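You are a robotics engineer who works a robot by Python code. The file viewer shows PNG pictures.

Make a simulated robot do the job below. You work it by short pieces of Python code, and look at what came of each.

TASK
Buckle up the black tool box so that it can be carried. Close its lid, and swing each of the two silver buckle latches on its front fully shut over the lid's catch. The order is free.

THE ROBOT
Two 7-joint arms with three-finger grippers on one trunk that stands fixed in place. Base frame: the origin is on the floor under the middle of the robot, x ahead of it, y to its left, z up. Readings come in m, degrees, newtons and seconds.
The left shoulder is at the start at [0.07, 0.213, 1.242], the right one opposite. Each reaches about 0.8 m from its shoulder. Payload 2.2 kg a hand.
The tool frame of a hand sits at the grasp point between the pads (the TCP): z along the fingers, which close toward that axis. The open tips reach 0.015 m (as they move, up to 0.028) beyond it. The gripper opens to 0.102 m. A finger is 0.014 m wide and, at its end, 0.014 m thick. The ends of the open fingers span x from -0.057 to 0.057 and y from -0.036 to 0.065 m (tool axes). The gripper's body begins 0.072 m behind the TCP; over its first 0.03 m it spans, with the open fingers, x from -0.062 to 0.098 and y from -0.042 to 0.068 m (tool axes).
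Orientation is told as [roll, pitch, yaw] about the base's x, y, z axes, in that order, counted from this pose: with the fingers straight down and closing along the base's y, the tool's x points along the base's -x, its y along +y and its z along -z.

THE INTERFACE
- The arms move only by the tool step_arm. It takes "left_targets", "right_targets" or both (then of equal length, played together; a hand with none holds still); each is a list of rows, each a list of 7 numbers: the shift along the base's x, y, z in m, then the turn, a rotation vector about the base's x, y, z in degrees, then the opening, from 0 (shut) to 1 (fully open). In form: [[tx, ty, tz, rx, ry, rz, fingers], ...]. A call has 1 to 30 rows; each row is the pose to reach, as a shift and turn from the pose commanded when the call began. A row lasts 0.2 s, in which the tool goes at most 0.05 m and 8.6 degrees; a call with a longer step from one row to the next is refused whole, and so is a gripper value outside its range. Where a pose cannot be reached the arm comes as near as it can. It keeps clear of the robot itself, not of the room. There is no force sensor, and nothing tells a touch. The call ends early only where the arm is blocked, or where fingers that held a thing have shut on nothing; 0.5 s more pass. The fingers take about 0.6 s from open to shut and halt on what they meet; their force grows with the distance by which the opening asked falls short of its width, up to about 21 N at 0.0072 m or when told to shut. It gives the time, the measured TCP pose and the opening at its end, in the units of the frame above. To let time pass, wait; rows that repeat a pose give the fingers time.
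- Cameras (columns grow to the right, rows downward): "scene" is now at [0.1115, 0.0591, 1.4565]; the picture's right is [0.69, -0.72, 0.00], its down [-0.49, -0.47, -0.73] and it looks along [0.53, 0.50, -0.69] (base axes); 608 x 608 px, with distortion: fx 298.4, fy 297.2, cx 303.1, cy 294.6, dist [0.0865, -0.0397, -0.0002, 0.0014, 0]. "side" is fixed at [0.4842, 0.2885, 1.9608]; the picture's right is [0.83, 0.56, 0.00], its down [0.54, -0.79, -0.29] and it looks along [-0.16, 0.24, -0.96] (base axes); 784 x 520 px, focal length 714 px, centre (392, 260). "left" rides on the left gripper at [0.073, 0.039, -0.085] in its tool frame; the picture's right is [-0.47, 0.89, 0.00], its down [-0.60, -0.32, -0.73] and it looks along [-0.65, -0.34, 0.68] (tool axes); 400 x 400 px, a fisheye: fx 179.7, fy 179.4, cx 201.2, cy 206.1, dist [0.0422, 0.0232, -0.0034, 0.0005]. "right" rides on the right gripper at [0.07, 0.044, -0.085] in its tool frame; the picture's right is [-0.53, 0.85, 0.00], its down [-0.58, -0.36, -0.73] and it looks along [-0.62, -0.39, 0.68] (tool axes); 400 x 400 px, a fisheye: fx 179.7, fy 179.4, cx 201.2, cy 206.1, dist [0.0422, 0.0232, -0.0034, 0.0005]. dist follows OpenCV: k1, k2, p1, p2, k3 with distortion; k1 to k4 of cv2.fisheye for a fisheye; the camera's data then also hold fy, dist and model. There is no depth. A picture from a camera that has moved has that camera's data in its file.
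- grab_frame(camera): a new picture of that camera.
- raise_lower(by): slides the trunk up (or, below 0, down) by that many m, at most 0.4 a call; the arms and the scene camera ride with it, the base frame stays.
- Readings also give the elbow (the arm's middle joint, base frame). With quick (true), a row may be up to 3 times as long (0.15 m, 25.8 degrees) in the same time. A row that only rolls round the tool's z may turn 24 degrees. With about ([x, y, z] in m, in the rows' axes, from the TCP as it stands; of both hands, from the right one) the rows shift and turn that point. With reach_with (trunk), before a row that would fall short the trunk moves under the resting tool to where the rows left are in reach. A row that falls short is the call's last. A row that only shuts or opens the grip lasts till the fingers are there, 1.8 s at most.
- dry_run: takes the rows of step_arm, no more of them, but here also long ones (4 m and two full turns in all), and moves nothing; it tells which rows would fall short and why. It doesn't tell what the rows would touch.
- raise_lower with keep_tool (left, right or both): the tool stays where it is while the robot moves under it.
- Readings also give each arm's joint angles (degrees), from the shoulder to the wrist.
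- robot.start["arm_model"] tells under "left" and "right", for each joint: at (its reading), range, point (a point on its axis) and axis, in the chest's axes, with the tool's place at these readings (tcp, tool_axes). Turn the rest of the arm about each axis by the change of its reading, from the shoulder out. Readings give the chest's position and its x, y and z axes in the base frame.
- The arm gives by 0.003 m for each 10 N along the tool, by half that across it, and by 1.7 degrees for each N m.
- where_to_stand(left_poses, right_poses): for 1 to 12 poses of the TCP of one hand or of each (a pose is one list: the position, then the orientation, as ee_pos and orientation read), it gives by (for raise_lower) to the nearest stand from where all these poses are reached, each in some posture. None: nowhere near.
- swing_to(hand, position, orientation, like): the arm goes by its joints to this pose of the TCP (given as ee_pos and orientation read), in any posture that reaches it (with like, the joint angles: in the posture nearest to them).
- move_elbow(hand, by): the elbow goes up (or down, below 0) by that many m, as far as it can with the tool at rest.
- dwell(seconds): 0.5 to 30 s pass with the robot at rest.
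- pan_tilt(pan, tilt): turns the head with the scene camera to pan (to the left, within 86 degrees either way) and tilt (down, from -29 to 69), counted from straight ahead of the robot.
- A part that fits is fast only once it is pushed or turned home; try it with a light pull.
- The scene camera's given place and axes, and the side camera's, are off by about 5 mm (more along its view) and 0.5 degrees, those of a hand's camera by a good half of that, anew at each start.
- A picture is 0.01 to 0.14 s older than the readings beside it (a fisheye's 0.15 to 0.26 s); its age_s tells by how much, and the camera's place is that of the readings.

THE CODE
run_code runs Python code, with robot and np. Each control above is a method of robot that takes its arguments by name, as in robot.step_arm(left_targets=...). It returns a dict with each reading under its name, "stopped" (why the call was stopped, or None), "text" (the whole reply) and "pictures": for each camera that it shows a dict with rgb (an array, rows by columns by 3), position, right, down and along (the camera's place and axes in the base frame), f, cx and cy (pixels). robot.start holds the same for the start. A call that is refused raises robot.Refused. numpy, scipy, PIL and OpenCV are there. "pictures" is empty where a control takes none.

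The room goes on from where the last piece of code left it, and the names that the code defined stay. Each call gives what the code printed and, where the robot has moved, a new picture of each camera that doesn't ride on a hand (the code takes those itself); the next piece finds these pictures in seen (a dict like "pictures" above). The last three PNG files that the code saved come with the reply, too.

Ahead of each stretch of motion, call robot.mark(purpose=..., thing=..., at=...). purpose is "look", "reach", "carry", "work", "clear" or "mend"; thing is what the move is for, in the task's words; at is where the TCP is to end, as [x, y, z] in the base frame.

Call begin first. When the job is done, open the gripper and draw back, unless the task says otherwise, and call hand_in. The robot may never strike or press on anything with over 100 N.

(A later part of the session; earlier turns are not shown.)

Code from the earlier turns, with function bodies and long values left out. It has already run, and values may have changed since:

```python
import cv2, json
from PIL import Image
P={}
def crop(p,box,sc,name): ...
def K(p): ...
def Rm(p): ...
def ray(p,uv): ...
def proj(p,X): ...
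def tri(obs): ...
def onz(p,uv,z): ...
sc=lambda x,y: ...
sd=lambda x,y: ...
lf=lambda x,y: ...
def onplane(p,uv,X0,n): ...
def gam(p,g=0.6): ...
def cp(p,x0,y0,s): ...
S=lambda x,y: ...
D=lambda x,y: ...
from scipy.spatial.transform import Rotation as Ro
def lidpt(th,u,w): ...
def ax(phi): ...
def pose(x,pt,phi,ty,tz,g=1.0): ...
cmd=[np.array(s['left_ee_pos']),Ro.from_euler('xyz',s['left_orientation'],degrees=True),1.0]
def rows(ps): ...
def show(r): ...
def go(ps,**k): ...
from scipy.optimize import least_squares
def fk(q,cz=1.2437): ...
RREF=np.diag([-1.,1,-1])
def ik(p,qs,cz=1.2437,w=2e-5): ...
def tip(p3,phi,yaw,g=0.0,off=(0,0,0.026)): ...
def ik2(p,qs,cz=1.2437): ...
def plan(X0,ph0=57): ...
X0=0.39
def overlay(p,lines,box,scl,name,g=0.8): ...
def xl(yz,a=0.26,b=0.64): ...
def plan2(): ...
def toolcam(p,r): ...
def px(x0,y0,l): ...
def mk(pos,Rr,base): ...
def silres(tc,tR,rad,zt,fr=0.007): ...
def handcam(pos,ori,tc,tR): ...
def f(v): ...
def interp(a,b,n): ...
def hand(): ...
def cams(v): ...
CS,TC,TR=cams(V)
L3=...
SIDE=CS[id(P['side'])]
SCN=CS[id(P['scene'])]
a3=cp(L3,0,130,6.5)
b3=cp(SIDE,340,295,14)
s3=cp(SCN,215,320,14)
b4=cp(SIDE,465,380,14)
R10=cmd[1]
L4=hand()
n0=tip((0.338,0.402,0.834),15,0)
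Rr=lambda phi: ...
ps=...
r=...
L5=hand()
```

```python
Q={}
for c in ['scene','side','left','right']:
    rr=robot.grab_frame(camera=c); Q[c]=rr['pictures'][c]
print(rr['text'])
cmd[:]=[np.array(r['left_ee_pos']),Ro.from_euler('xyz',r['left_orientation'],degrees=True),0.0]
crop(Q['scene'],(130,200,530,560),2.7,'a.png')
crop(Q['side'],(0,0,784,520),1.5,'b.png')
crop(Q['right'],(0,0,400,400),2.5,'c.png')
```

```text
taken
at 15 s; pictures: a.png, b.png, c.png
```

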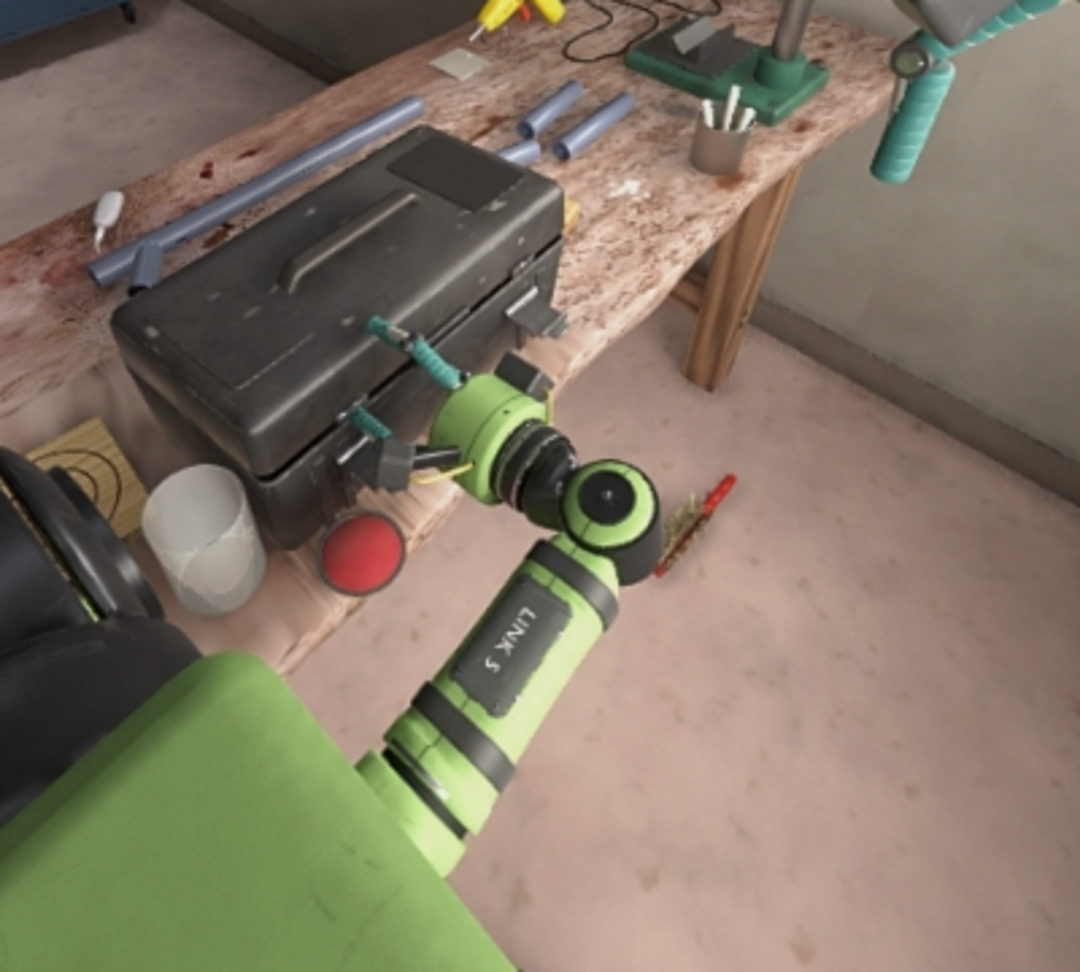

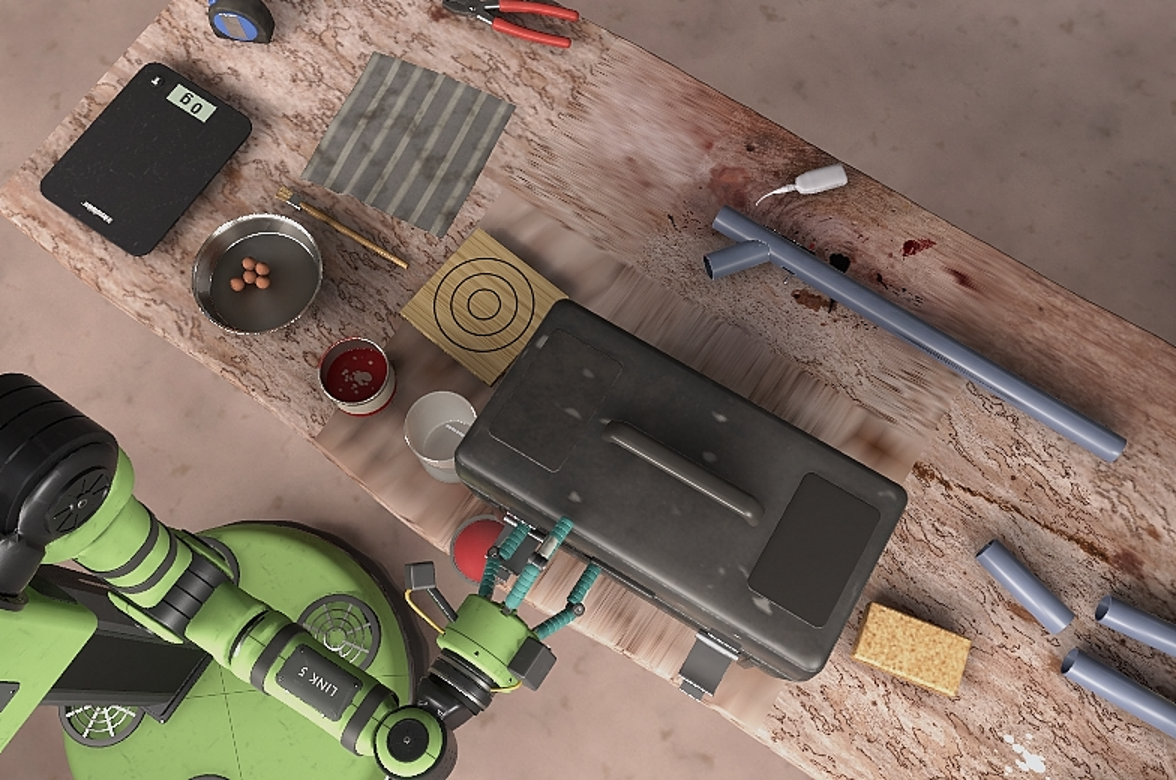

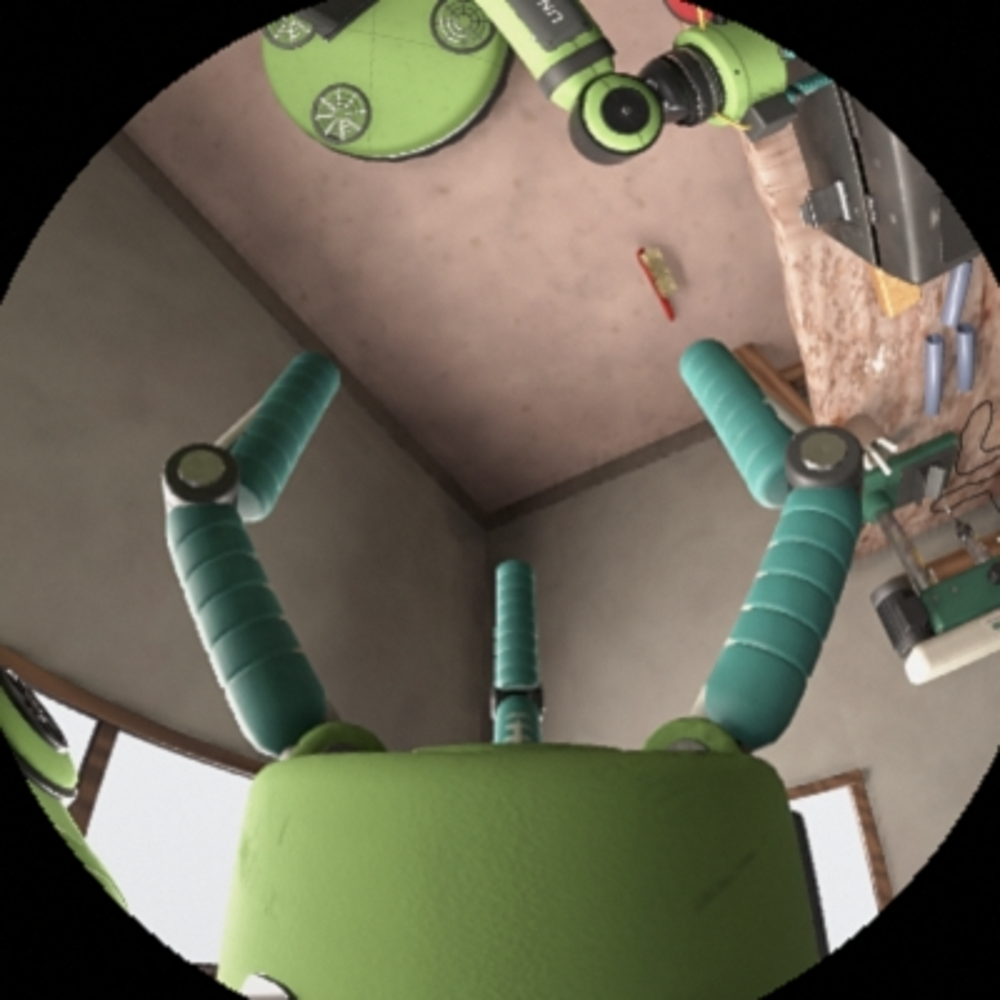

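```python
for c in ['scene','side','left','right']:
    rr=robot.grab_frame(camera=c); Q[c]=rr['pictures'][c]
def fixside(p): return mk(SIDE['position'],Rm(SIDE),p)
def fixscene(p):
    dR=Rm(SCN)@Rm(P['scene']).T; dp=Rm(P['scene'])@(SCN['position']-P['scene']['position'])
    return mk(p['position']+Rm(p).T@dp,dR@Rm(p),p)
QS=fixside(Q['side']);QC=fixscene(Q['scene'])
crop(gam(QS,0.8),(260,240,560,480),4,'a.png')
im=np.hstack([cv2.resize(Q['scene']['rgb'][360:430,350:420],None,fx=9,fy=9,interpolation=cv2.INTER_CUBIC),cv2.resize(Q['right']['rgb'][80:150,230:300],None,fx=9,fy=9,interpolation=cv2.INTER_CUBIC)])
Image.fromarray(im).save('b.png')
im=np.vstack([np.hstack([cv2.resize(P['scene']['rgb'][250:330,318:398],None,fx=7,fy=7,interpolation=cv2.INTER_CUBIC),cv2.resize(P['right']['rgb'][87:167,300:380],None,fx=7,fy=7,interpolation=cv2.INTER_CUBIC)]),
np.hstack([cv2.resize(P['left']['rgb'][135:215,205:285],None,fx=7,fy=7,interpolation=cv2.INTER_CUBIC),cv2.resize(P['side']['rgb'][380:520,495:635],None,fx=4,fy=4,interpolation=cv2.INTER_CUBIC)])])
Image.fromarray(im).save('c.png')
```

```text
at 15 s; pictures: a.png, b.png, c.png
```

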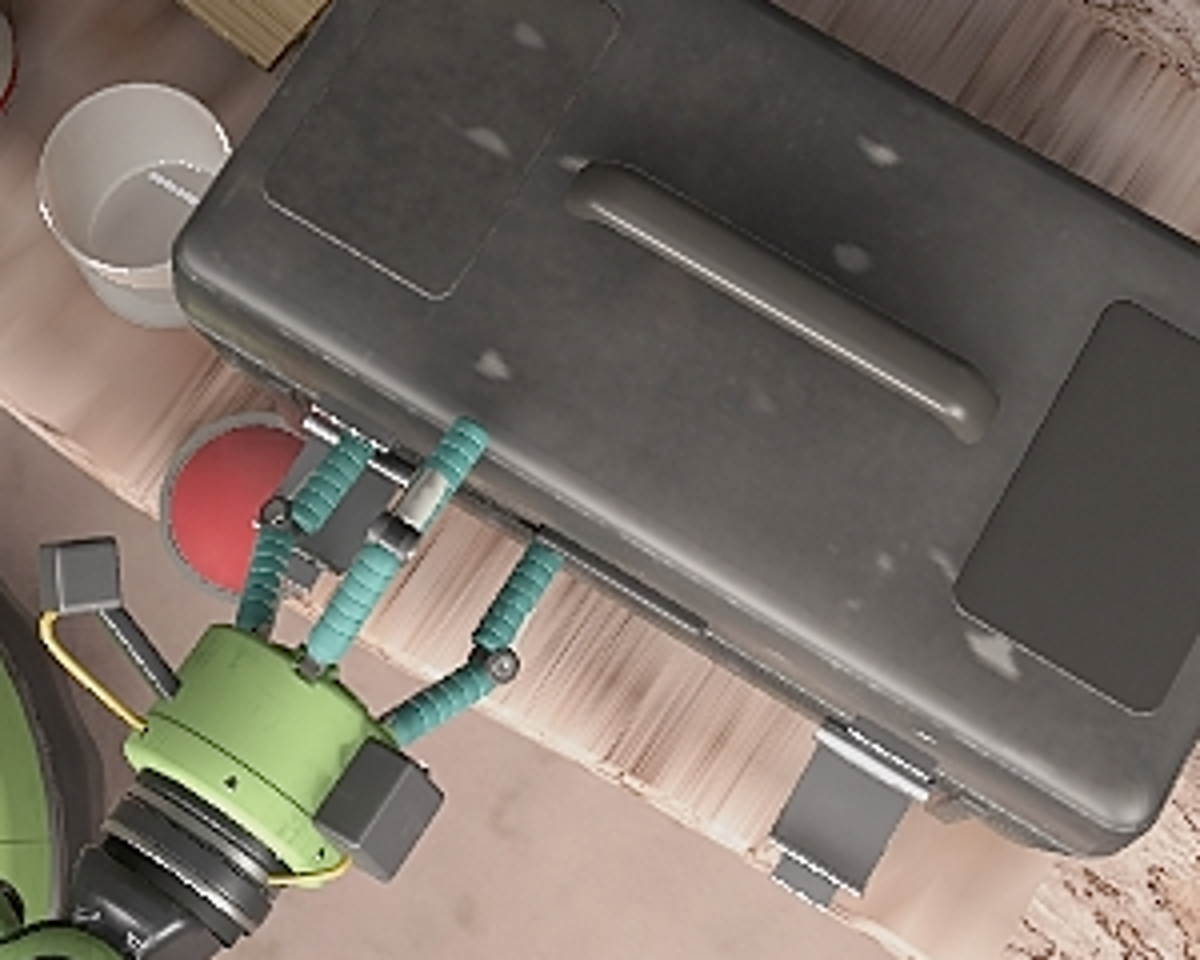

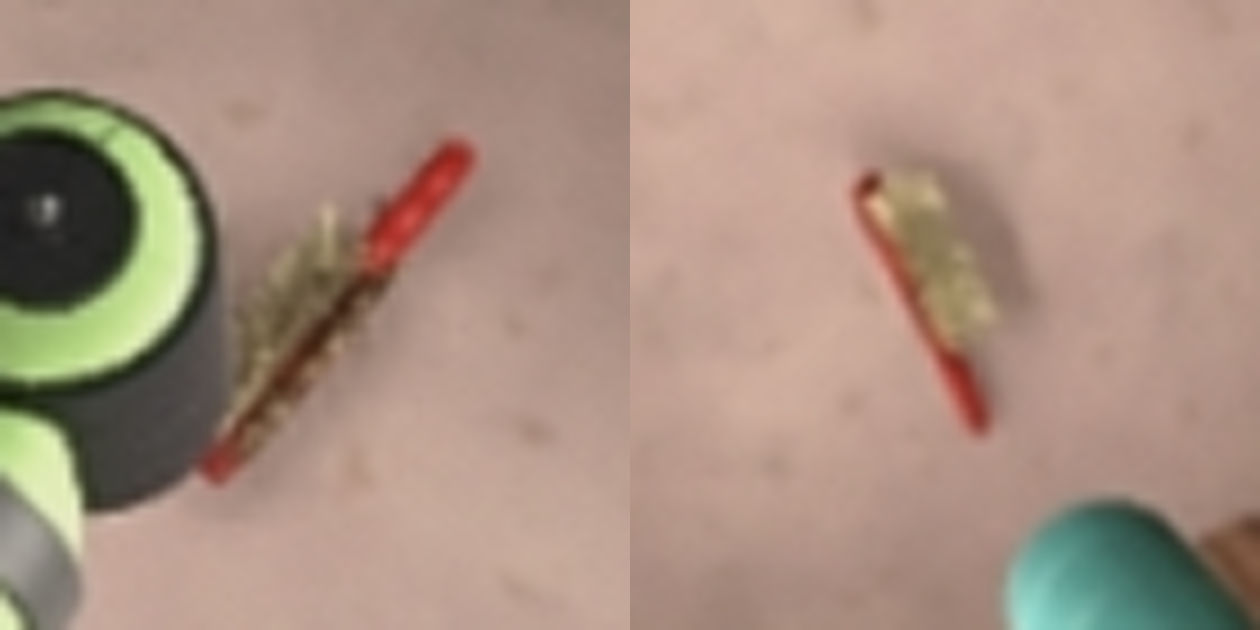

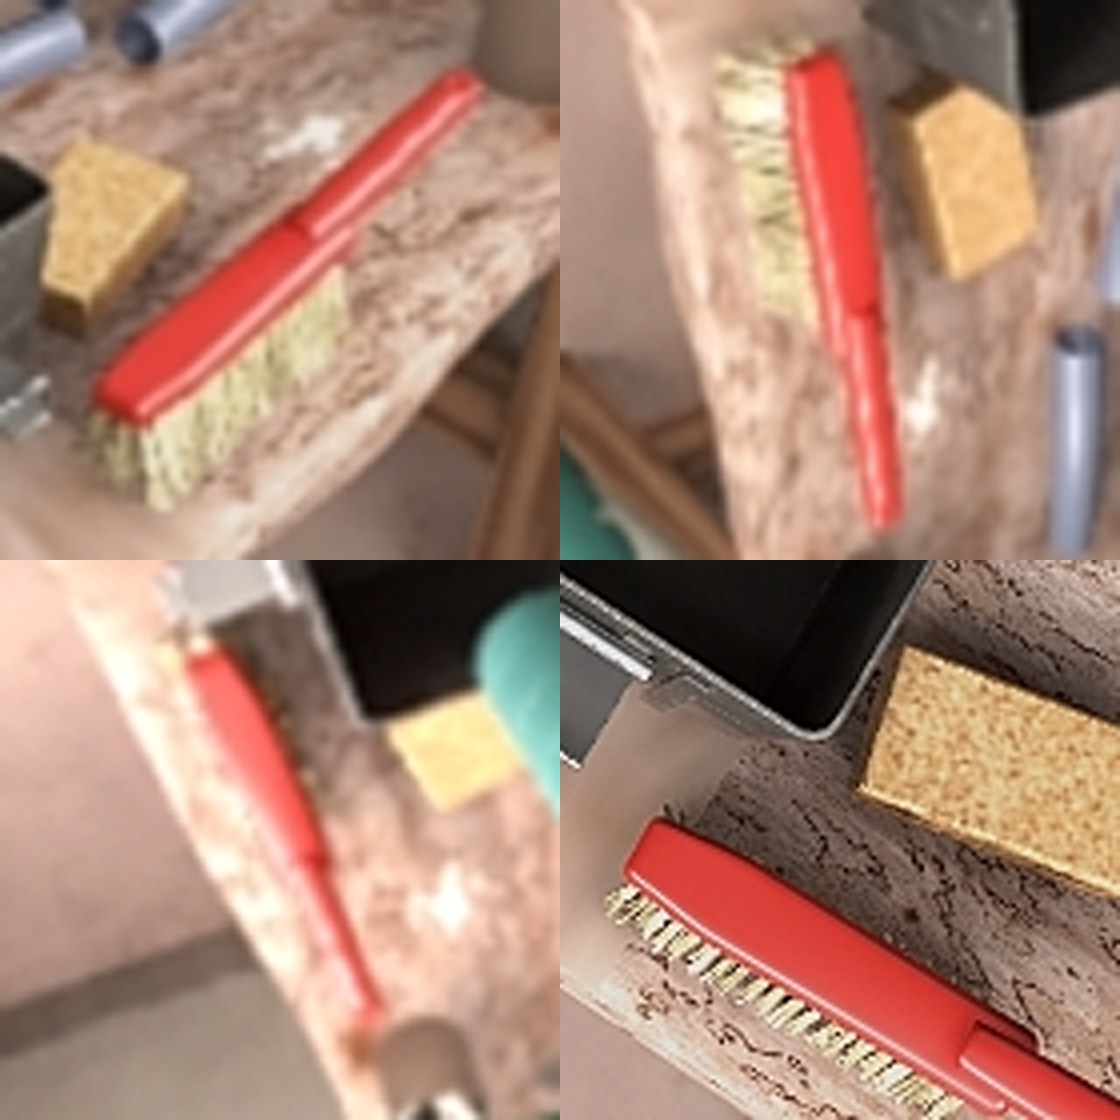

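```python
qa=cp(QS,260,240,4)
print('far barrel',onz(*qa(819,733),0.872),onz(*qa(926,797),0.872),'was .5357,.4709 / .5827,.4707')
print('near barrel',onz(*qa(305,422),0.872),'was .3123,.4721')
print('can lid now',onz(*qa(256,505),0.785),'was',onz(SIDE,sd(42,738)[1],0.785), 'edge pts',onz(*qa(160,505),0.785),onz(*qa(256,410),0.785))
print('bench edge',onz(*qa(70,455),0.78),onz(*qa(620,775),0.78))
c1=cp(SCN,318,250,7);c2=cp(P['right'],300,87,7);c3=cp(CS[id(P['left'])],205,135,7);c4=cp(SIDE,495,380,4)
print('brush head end',tri([c1(115,400),c2(810-560,62),c3(205,655-560),c4(642-560,845-560)]))
print('brush neck',tri([c1(298,222),c2(863-560,315),c3(317,858-560),c4(967-560,1043-560)]))
print('brush handle end',tri([c1(468,80),c2(884-560,522),c3(372,1013-560)]))
print('bristle foot',tri([c1(160,508),c2(720-560,62),c3(160,655-560),c4(605-560,905-560)]))
print('sponge corner top',tri([c1(187,175),c2(1038-560,232),(SIDE,(647,429))]),tri([c1(84,295),c2(912-560,115),c4(860-560,786-560)]))
print('white spot',tri([c1(315,133),c2(918-560,408),c3(447,905-560),(SIDE,(685,505))]))
print('cup',tri([(SCN,(398.5,245)),(CS[id(P['left'])],(665/2.5,541/2.5)),(P['right'],(866/2.5,444/2.5))]))
for c in ['scene','side','left','right']:
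    rr=robot.grab_frame(camera=c); Q[c]=rr['pictures'][c]
QC=fixscene(Q['scene'])
im=np.hstack([cv2.resize(Q['scene']['rgb'][360:430,350:420],None,fx=9,fy=9,interpolation=cv2.INTER_CUBIC),cv2.resize(Q['right']['rgb'][80:150,230:300],None,fx=9,fy=9,interpolation=cv2.INTER_CUBIC)])
Image.fromarray(im).save('b.png')
e1=cp(QC,350,360,9);e2=cp(Q['right'],230,80,9)
print(onz(*e1(215,470),0.02),onz(*e1(460,152),0.02),onz(*e2(865-630,182),0.02),onz(*e2(982-630,428),0.02))
```

```text
far barrel [0.52849162 0.41056802 0.872     ] [0.57321852 0.41252558 0.872     ] was .5357,.4709 / .5827,.4707
near barrel [0.30453308 0.40192385 0.872     ] was .3123,.4721
can lid now [0.29270417 0.37164899 0.785     ] was [0.2928978  0.43559779 0.785     ] edge pts [0.25995611 0.35019588 0.785     ] [0.27036448 0.40373211 0.785     ]
bench edge [0.21607191 0.34690929 0.78      ] [0.47463877 0.36321053 0.78      ]
brush head end (array([0.6156, 0.4207, 0.8363]), [0.0019, 0.0004, 0.0012, 0.0006])
brush neck (array([0.7522, 0.428 , 0.846 ]), [0.002, 0.0016, 0.0059, 0.0043])
brush handle end (array([0.8905, 0.4297, 0.8495]), [0.0024, 0.0012, 0.0026])
bristle foot (array([0.6223, 0.3968, 0.7907]), [0.0054, 0.0025, 0.0067, 0.0031])
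sponge corner top (array([0.7757, 0.5456, 0.8138]), [0.0367, 0.0187, 0.0184]) (array([0.6771, 0.4881, 0.8132]), [0.0023, 0.0021, 0.0009])
white spot (array([0.8811, 0.4993, 0.786 ]), [0.0006, 0.0009, 0.0006, 0.0015])
cup (array([0.9984, 0.4388, 0.8562]), [0.0023, 0.0105, 0.0118])
[0.85182596 0.29185711 0.02      ] [1.11989126 0.29756479 0.02      ] [0.81061607 0.2802152  0.02      ] [1.06517704 0.28772059 0.02      ]
at 15 s; pictures: b.png
```

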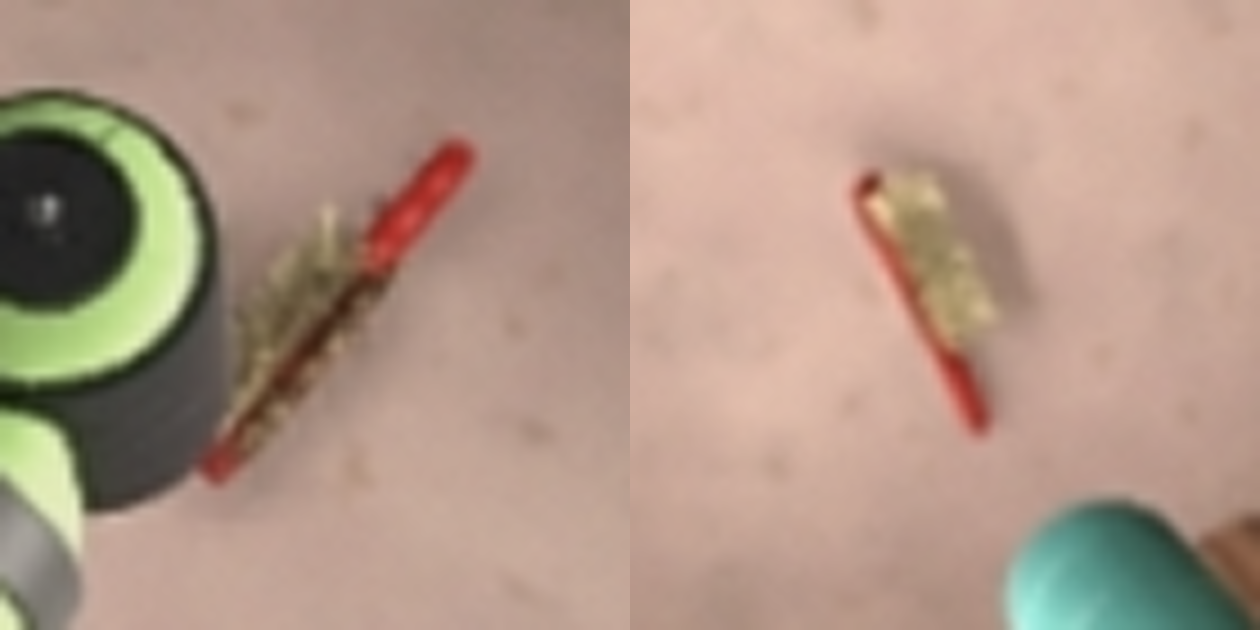

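```python
def go(ps,**k):
    r=robot.step_arm(left_targets=rows(ps),**k); show(r)
    if r['stopped'] is None:
        cmd[:]=list(ps[-1]); r['err']=np.array(r['left_ee_pos'])-cmd[0]; print('err',r['err'].round(4),(Ro.from_euler('xyz',r['left_orientation'],degrees=True)*cmd[1].inv()).as_rotvec(degrees=True).round(1))
    else:
        print(r['text']); cmd[:]=[np.array(r['left_ee_pos']),Ro.from_euler('xyz',r['left_orientation'],degrees=True),ps[-1][2]]
    return r
tgt=(cmd[0]+[0.008,0.069,0.001],Ro.from_euler('z',-1.5,degrees=True)*cmd[1],0.0)
robot.mark(purpose='mend',thing='black tool box',at=tgt[0].round(3).tolist())
r=go(interp(tuple(cmd),tgt,[0.08,0.22,0.4,0.6,0.78,0.92,1]))
L6=hand()
crop(gam(L6,0.9),(0,0,400,400),2.5,'c.png')
```

```text
{'stopped': None, 't': 17.1, 'left_ee_pos': [0.3831, 0.457, 0.936], 'left_orientation': [82.4, -0.2, -2.5], 'left_grip_width': 0.0759, 'left_joint angles': [-0.2, -2.0, 8.0, 100.9, -82.3, -80.9, -11.8], 'left_elbow': [0.0979, 0.2073, 0.943], 'chest position': [-0.0006, -0.0013, 1.243]}
err [ 0.0027 -0.0034 -0.0008] [ 0.3 -0.  -0.9]
at 17 s; pictures: scene, side, c.png
```

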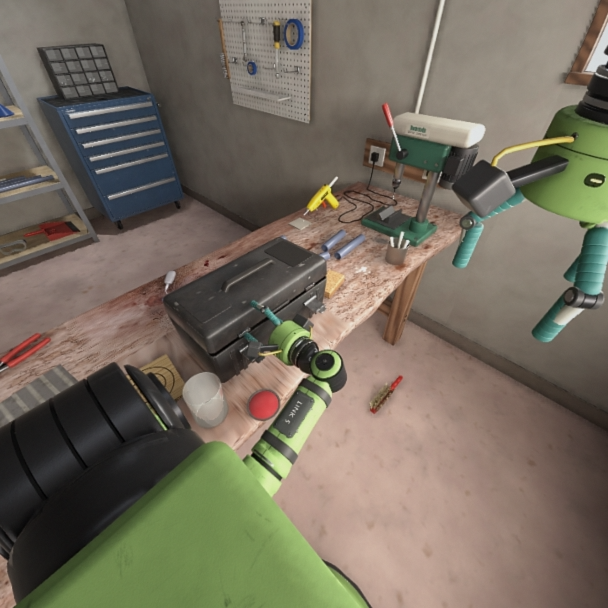

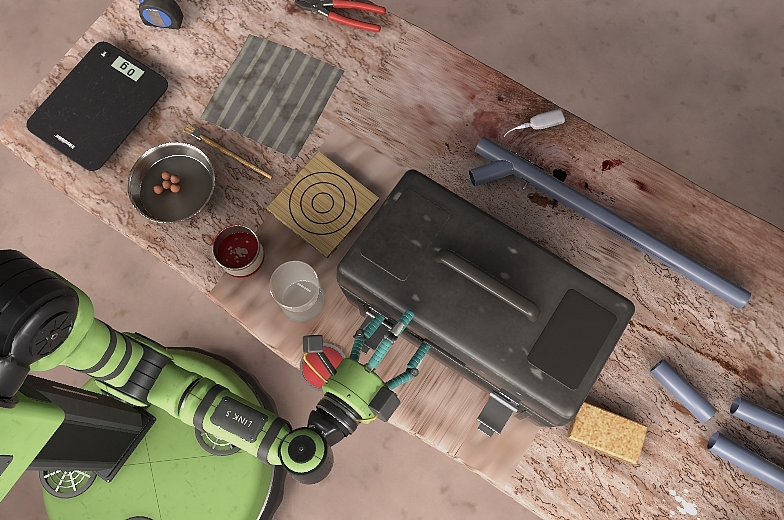

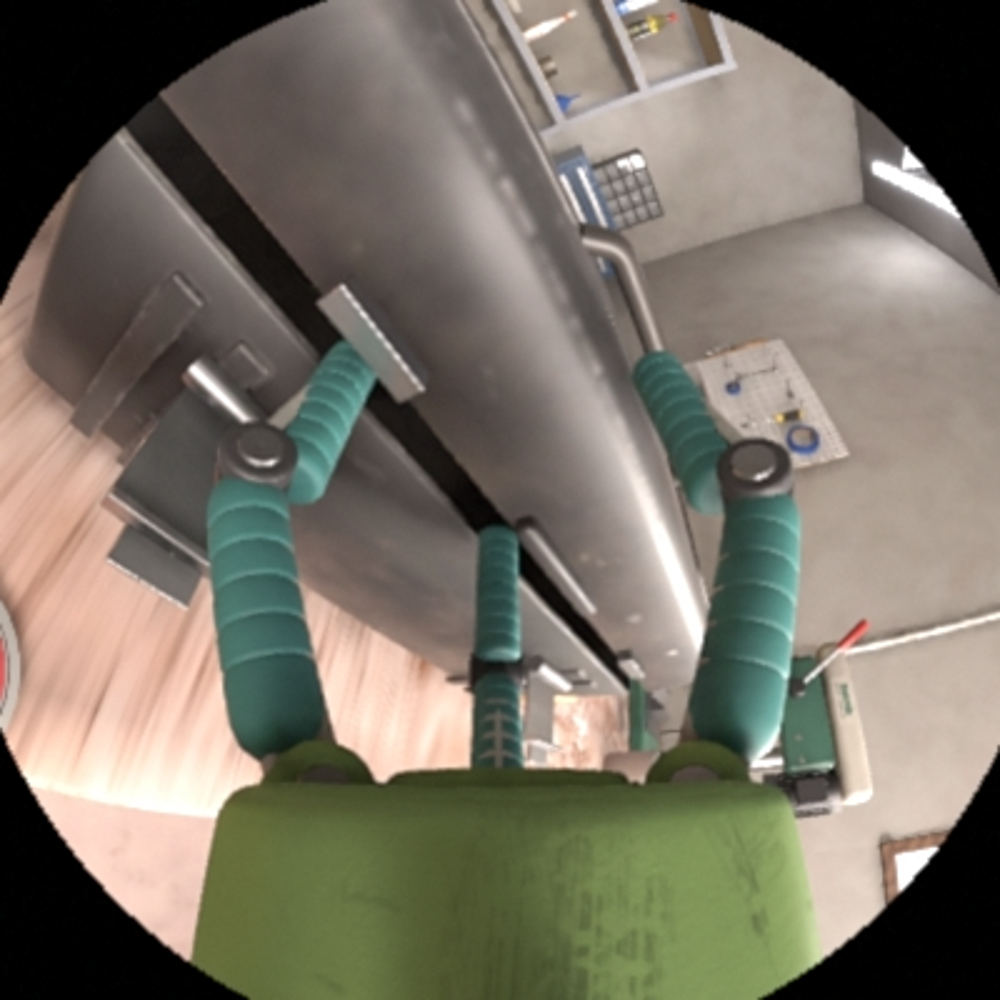

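```python
b=np.array([0.382,0.458,0.9415]);Rb=cmd[1]
ps=[(b,Rb,0.86),(b,Rb,0.86),(b,Rb,0.86),(b,Rb,0.86),(b+[0,-0.011,0],Rb,0.86),(b+[0,-0.025,0],Rb,0.86)]
robot.mark(purpose='clear',thing="tool box's lid",at=ps[-1][0].round(3).tolist())
r=go(ps)
L7=hand()
crop(gam(L7,0.9),(0,0,400,400),2.5,'c.png')
```

```text
{'stopped': None, 't': 18.9, 'left_ee_pos': [0.3833, 0.4331, 0.9387], 'left_orientation': [82.0, 0.0, -2.0], 'left_grip_width': 0.0862, 'left_joint angles': [0.0, -4.6, 5.7, 101.7, -85.1, -83.1, -12.5], 'left_elbow': [0.0982, 0.191, 0.9406], 'chest position': [0.0002, -0.0006, 1.243]}
err [ 0.0013  0.0001 -0.0028] [-0.1  0.2 -0.4]
at 19 s; pictures: scene, side, c.png
```

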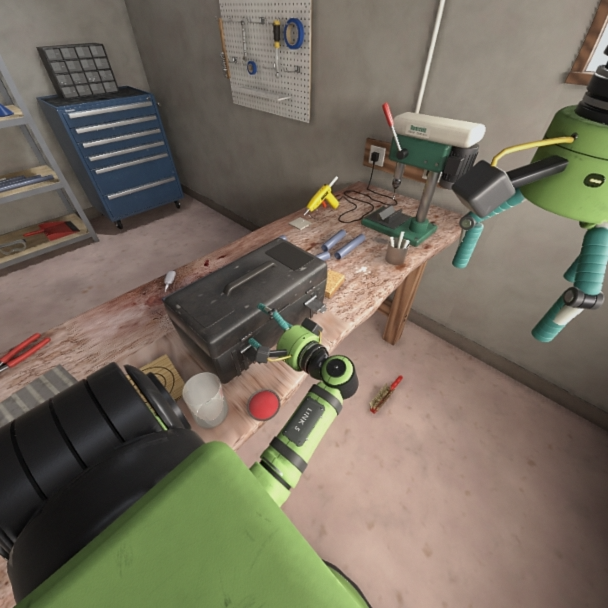

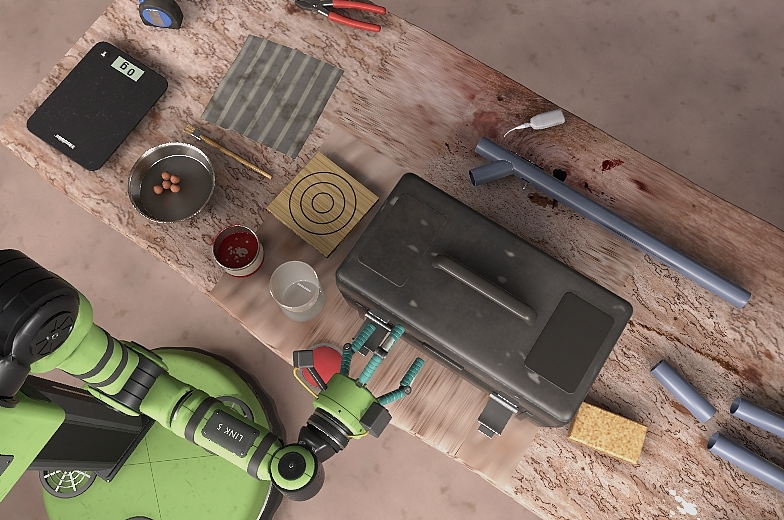

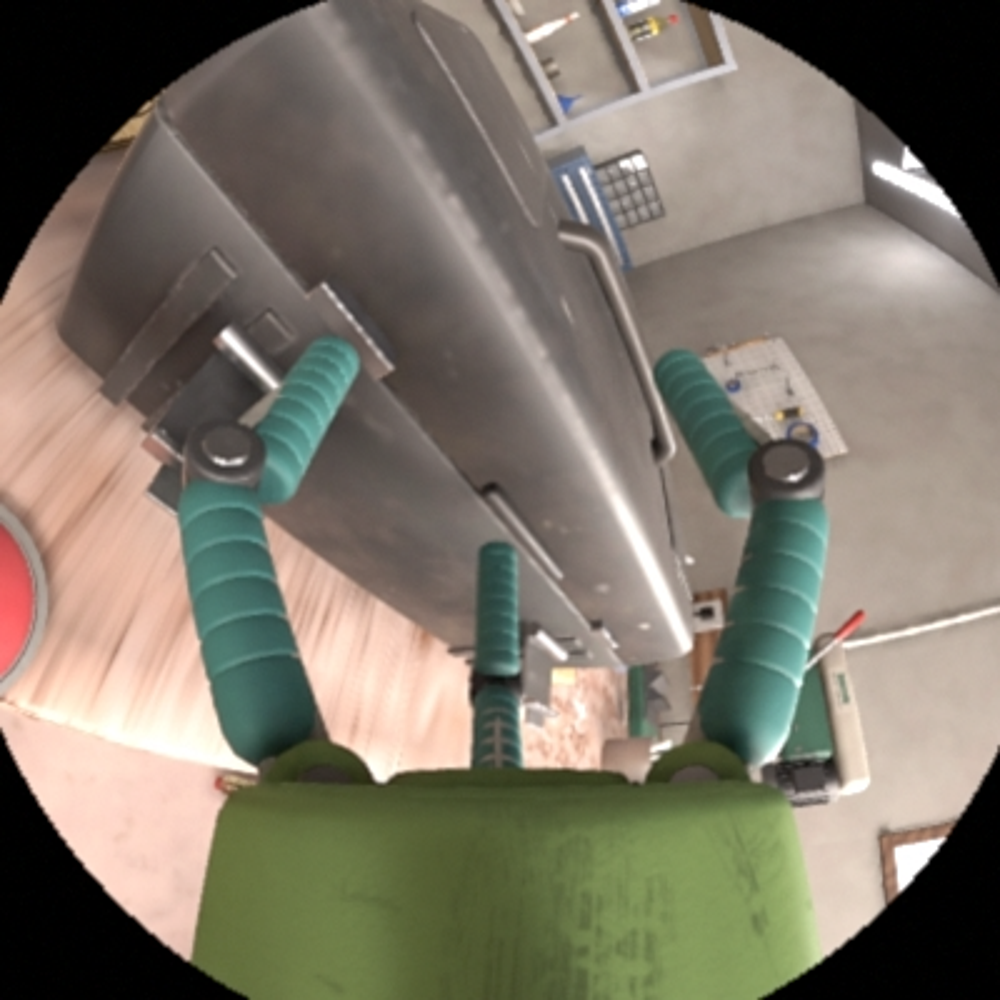

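```python
cmd[0]=cmd[0]+[0.0012,0,-0.002];cmd[1]=Ro.from_euler('z',-0.3,degrees=True)*cmd[1]
L7=hand();S7=fixside(seen['side']);C7=fixscene(seen['scene'])
k0=tip((0.293,0.315,0.835),30,0)
a=(np.array([0.372,0.385,0.936]),Rr(11),0.0)
ps=interp(tuple(cmd),a,2);ps[0]=(ps[0][0],ps[0][1],0.5)
b=(np.array([0.325,0.32,0.905]),Rr(22),0.0)
ps+=interp(a,b,3)+interp(b,k0,[0.45,0.8,1])
for yaw in (0,-15,-30):
  for phi in (20,30,45):
    print(yaw,phi,robot.dry_run(left_targets=rows([a,tip((0.293,0.315,0.835),phi,yaw),tip((0.293,0.32,0.795),phi,yaw),tip((0.293,0.40,0.795),phi,yaw)]))['text'])
q=np.array(r['left_joint angles'])
for yaw in (0,-15,-30):
  for phi in (20,30,45):
    qq,e=ik2(tip((0.293,0.32,0.795),phi,yaw),q);print(yaw,phi,qq.round(),e,fk(qq)[2][3].round(3),fk(qq)[2][5].round(3))
crop(C7,(230,370,300,440),12,'a.png')
```

```text
0 20 every row is in reach
0 30 every row is in reach
0 45 every row is in reach
-15 20 every row is in reach
-15 30 every row is in reach
-15 45 every row is in reach
-30 20 every row is in reach
-30 30 every row is in reach
-30 45 every row is in reach
0 20 [  -8.    5.  -29.   92.  -63. -114.   18.] 4.7462533458693195e-05 [0.054 0.227 0.941] [0.293 0.095 0.877]
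0 30 [ -10.    8.  -27.  102.  -54. -114.   15.] 2.699377165525573e-05 [0.046 0.242 0.943] [0.293 0.113 0.915]
0 45 [ -13.    9.  -19.  115.  -41. -112.    9.] 1.4833466914066777e-05 [0.032 0.251 0.946] [0.293 0.151 0.964]
-15 20 [ -17.   10.  -32.  100.  -67. -104.   15.] 1.180726674027135e-05 [0.009 0.251 0.95 ] [0.235 0.103 0.877]
-15 30 [ -19.   10.  -27.  110.  -59. -101.    9.] 9.002540986576226e-06 [-0.004  0.254  0.953] [0.239 0.12  0.915]
-15 45 [ -21.   10.  -18.  121.  -43. -100.   -1.] 7.365206147804678e-06 [-0.013  0.256  0.956] [0.249 0.156 0.964]
-30 20 [-28.  11. -27. 107. -74. -85.  12.] 1.1979169947059872e-06 [-0.048  0.259  0.969] [0.18  0.125 0.877]
-30 30 [-30.  11. -23. 116. -63. -83.   3.] 1.0099331579307007e-06 [-0.058  0.259  0.973] [0.189 0.14  0.915]
-30 45 [-31.  10. -15. 126. -43. -84. -11.] 5.247306702758182e-06 [-0.058  0.259  0.974] [0.208 0.173 0.964]
at 19 s; pictures: scene, side, a.png
```

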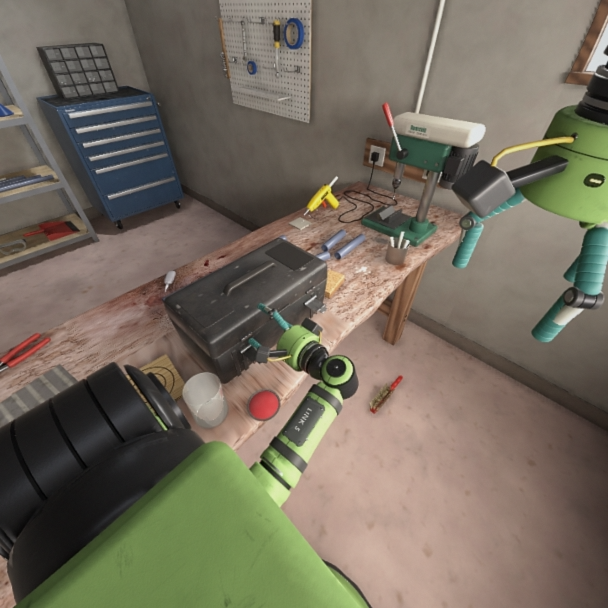

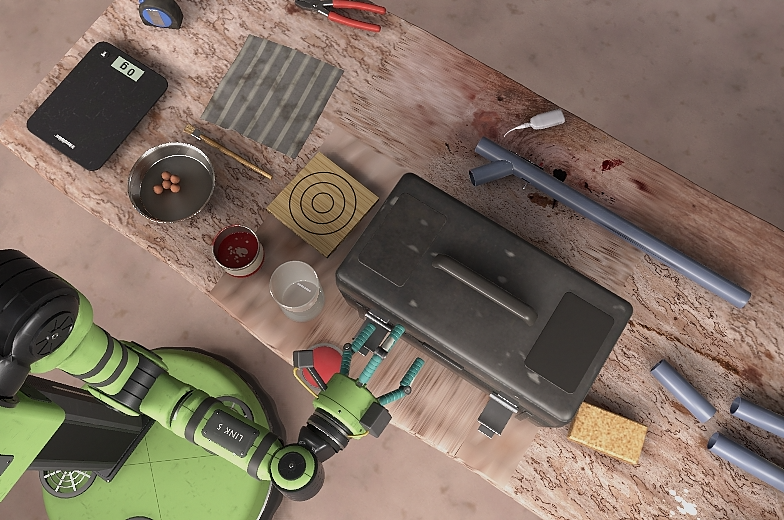

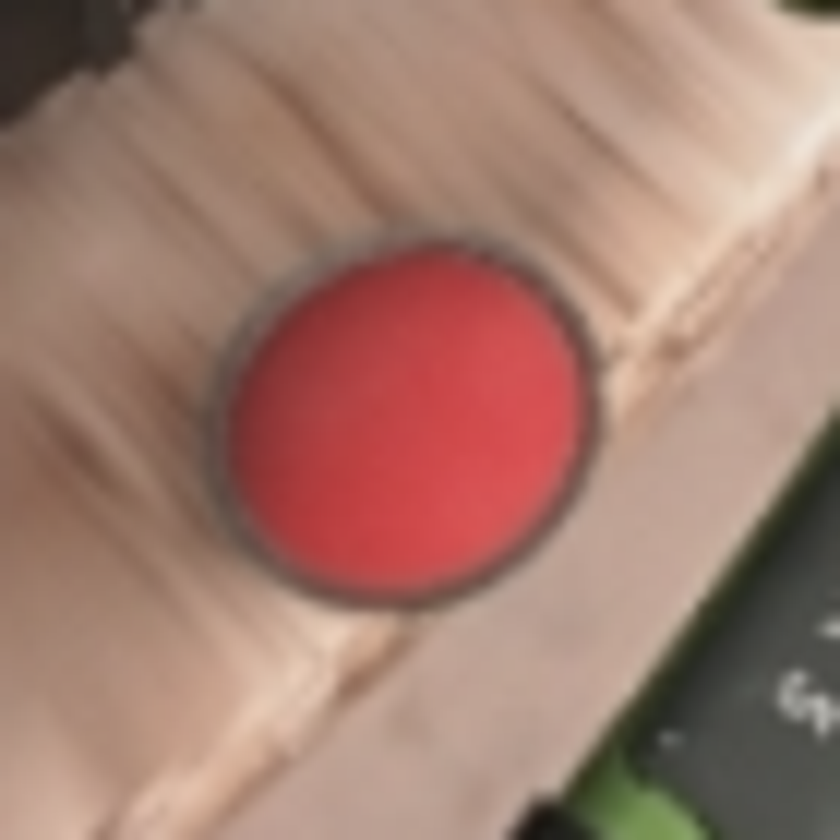

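```python
def RR(phi,yaw=0,roll=60): return Ro.from_euler('z',yaw,degrees=True)*Ro.from_euler('x',90-phi,degrees=True)*Ro.from_euler('z',-roll,degrees=True)
TL=0.026
def tp(p3,phi,yaw=0,roll=60,g=0.0,up=0.0):
    R0=RR(phi,yaw,0).as_matrix()@RREF
    return (np.array(p3)-R0@np.array([0,up,TL]),RR(phi,yaw,roll),g)
k0=tp((0.293,0.372,0.815),25,-8,up=-0.014)
a=(np.array([0.376,0.385,0.938]),RR(10,-3,12),0.0)
b=(np.array([0.325,0.347,0.895]),RR(19,-6,42),0.0)
ps=interp(tuple(cmd),a,2);ps[0]=(ps[0][0],ps[0][1],0.4)
ps+=interp(a,b,4)+interp(b,k0,[0.38,0.7,0.9,1])
d=robot.dry_run(left_targets=rows(ps));print(d['text'])
if 'every row' in d['text']:
    robot.mark(purpose='mend',thing='red can lid',at=k0[0].round(3).tolist())
    r=go(ps)
    L8=hand()
    crop(gam(L8,1),(0,0,400,400),2.5,'c.png')
```

```text
every row is in reach
{'stopped': None, 't': 21.5, 'left_ee_pos': [0.2914, 0.3554, 0.8381], 'left_orientation': [46.5, 51.8, -44.8], 'left_grip_width': 0.0, 'left_joint angles': [-21.6, -6.0, -5.1, 111.9, -72.0, -85.3, -63.3], 'left_elbow': [-0.0132, 0.1792, 0.9574], 'chest position': [0.0002, -0.0008, 1.2431]}
err [ 0.0009  0.0009 -0.0006] [-0.2  0.3 -0.2]
at 22 s; pictures: scene, side, c.png
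```

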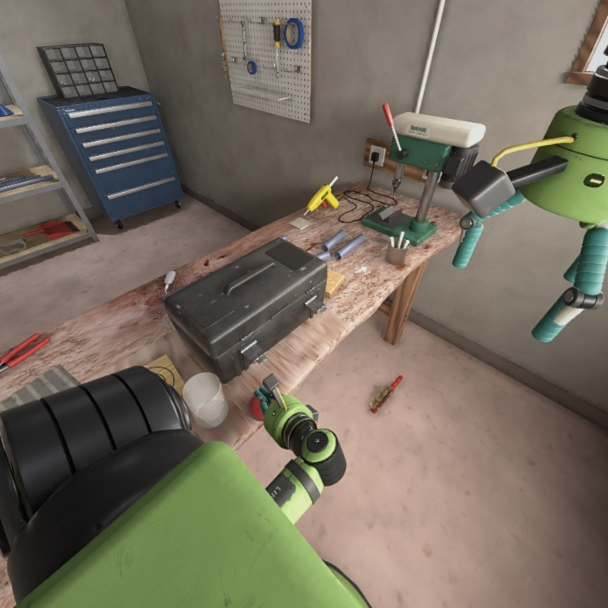

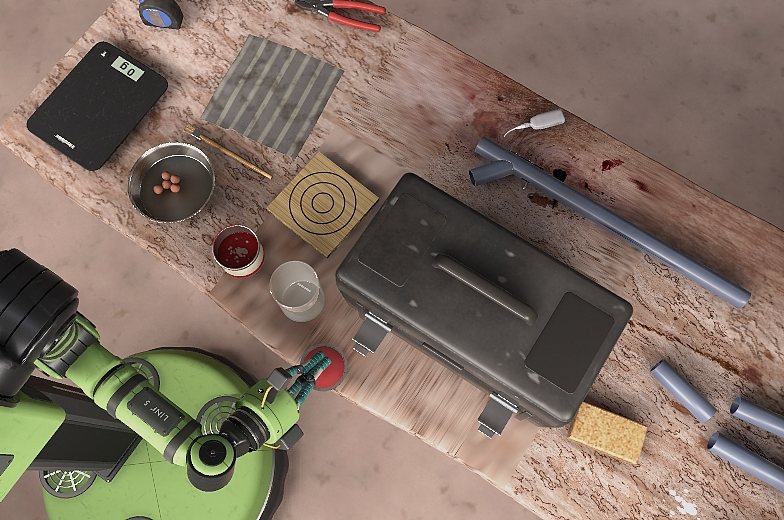

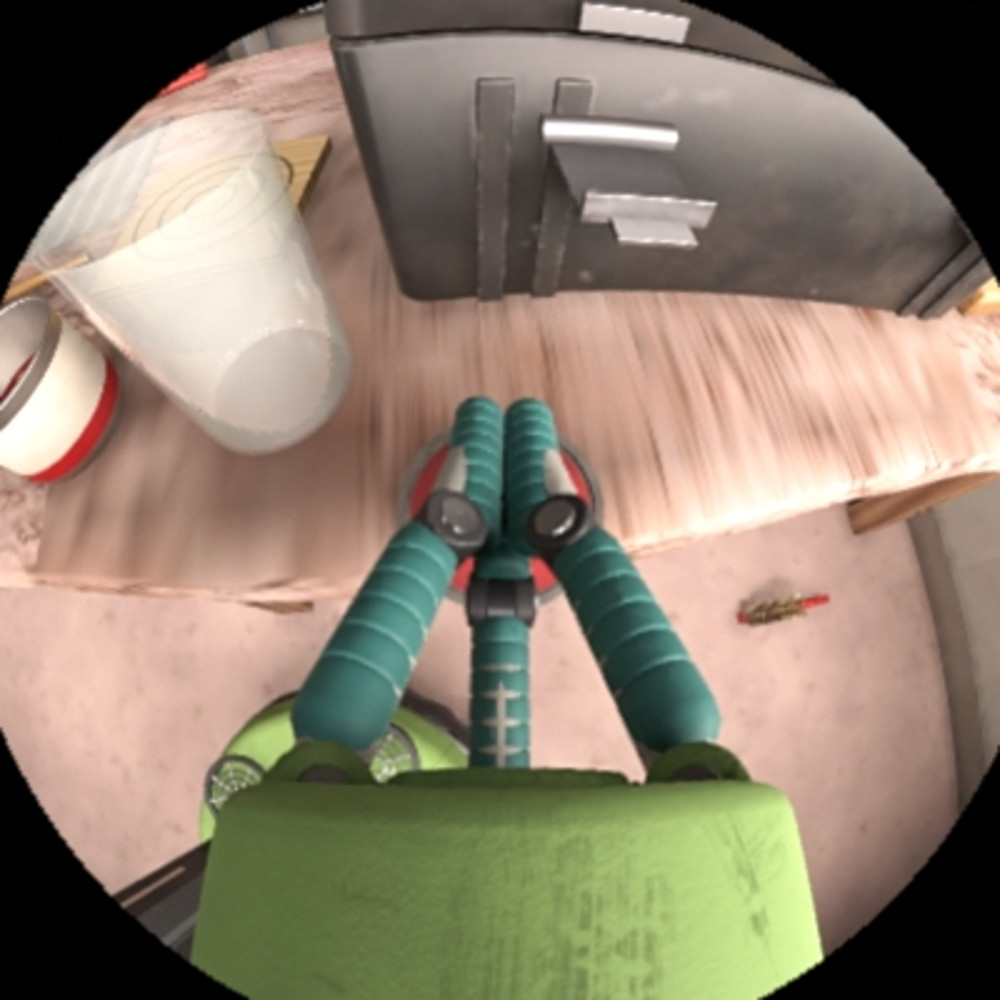

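```python
S8=fixside(seen['side']);C8=fixscene(seen['scene'])
l8=cp(L8,0,0,2.5);l7=cp(L7,0,0,2.5)
L6c=mk(*handcam([0.3831,0.457,0.936],[82.4,-0.2,-2.5],TC,TR),L6);l6=cp(L6c,0,0,2.5)
print('rib foot -x',tri([l8(481,299),l7(102,390),l6(72,421)]))
print('rib foot +x',tri([l8(502,298),l7(117,404),l6(90,437)]))
print('rib top -x',tri([l8(479,81),l7(213,251),l6(174,274)]))
print('barrel -x',tri([l8(544,130),l7(222,333),l6(194,368)]))
print('tab -x',tri([l8(618,237),l7(147,490),l6(107,561)]))
print('tab +x',tri([l8(697,243),l6(186,606)]))
print('hook -x top',tri([l8(586,193),l7(147,428),l6(110,491)]))
print('catch tl',tri([l8(583,5),l7(326,283),l6(342,286)]))
print('catch tr',tri([l8(690,18),l7(393,370),l6(425,391)]))
print('catch bl',tri([l8(580,28),l7(307,297),l6(318,302)]))
e1=cp(C8,350,360,9)
print('brush head',tri([l8(741,618),e1(215,470),e2(865-630,182)]))
print('brush handle',tri([l8(828,599),e1(460,152),e2(982-630,428)]))
# disc: fit circle
ca=cp(C7,230,370,12)
pts=[ca(203,450),ca(410,218),ca(605,400),ca(400,613),ca(265,290),ca(545,530),l8(397,510),l8(606,510),l8(420,450),l8(583,453),l8(450,598),l8(555,598),qa(160,505),qa(256,410),qa(185,575),l7(48,590),l7(22,520),l7(25,668),l6(21,660)]
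ff=least_squares(lambda v:[np.linalg.norm(onz(*o,v[2])[:2]-v[:2])-v[3] for o in pts],[0.293,0.372,0.785,0.039]);print('disc',ff.x,ff.fun.round(4))
for zt in (0.024,0.026,0.028):
    R=cmd[1].as_matrix()@RREF
    ring=[cmd[0]+R@np.array([0.0+0.004*np.cos(t),0.0081+0.004*np.sin(t),zt]) for t in np.linspace(0,6.28,30)]+[cmd[0]+R@np.array([0.0+0.0062*np.cos(t),0.0081+0.0062*np.sin(t),zt-0.001]) for t in np.linspace(0,6.28,30)]
    print(zt,((proj(L8,ring)+.5)*2.5).min(0),((proj(L8,ring)+.5)*2.5).max(0))
```

```text
rib foot -x (array([0.2979, 0.4765, 0.7814]), [0.0006, 0.0018, 0.0013])
rib foot +x (array([0.3077, 0.4759, 0.7819]), [0.0004, 0.0017, 0.0014])
rib top -x (array([0.2968, 0.4749, 0.8862]), [0.0006, 0.0018, 0.0013])
barrel -x (array([0.318 , 0.4704, 0.8704]), [0.0004, 0.002, 0.0017])
tab -x (array([0.3294, 0.4151, 0.8655]), [0.0004, 0.0013, 0.0009])
tab +x (array([0.3536, 0.4166, 0.8647]), [0.0011, 0.0011])
hook -x top (array([0.3203, 0.4259, 0.8728]), [0.0009, 0.0021, 0.0019])
catch tl (array([0.327 , 0.4811, 0.9117]), [0.0011, 0.0065, 0.0073])
catch tr (array([0.3613, 0.4779, 0.9136]), [0.0009, 0.0068, 0.0077])
catch bl (array([0.3268, 0.4795, 0.9044]), [0.0008, 0.0065, 0.007])
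brush head (array([0.8009, 0.2854, 0.0982]), [0.0226, 0.0116, 0.0221])
brush handle (array([1.028 , 0.2856, 0.1253]), [0.0179, 0.016, 0.0205])
disc [0.29495945 0.37028011 0.77911458 0.04046375] [-0.0023  0.0002  0.0007  0.0006 -0.0019 -0.0005  0.0005  0.0004  0.0008  0.0003  0.     -0.0001  0.0007  0.0021 -0.0014 -0.0003 -0.0001 -0.0003  0.0003]
0.024 [505.66893047 405.55030967] [549.69804578 441.34761796]
0.026 [505.6289116  401.63697444] [549.13410774 437.21931475]
0.028 [505.5897761  397.82502599] [548.58145042 433.18752327]
at 22 s; pictures: none, as the robot has not moved
```

```python
TL=0.0275
k1=tp((0.295,0.379,0.7805),25,-8,up=-0.014)
robot.mark(purpose='mend',thing='red can lid',at=k1[0].round(3).tolist())
r=go(interp(tuple(cmd),k1,[0.45,0.78,0.93,1]))
L9=hand()
crop(gam(L9,1),(100,100,300,300),5,'c.png')
```

```text
{'stopped': None, 't': 22.7, 'left_ee_pos': [0.2931, 0.3607, 0.8074], 'left_orientation': [47.2, 51.9, -43.9], 'left_grip_width': 0.0, 'left_joint angles': [-20.3, -5.2, -4.0, 104.5, -71.9, -82.8, -57.3], 'left_elbow': [-0.0067, 0.1849, 0.9509], 'chest position': [-0.0005, -0.0001, 1.2429]}
err [0.0007 0.0005 0.0026] [0.2 0.  0.1]
at 23 s; pictures: scene, side, c.png
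```

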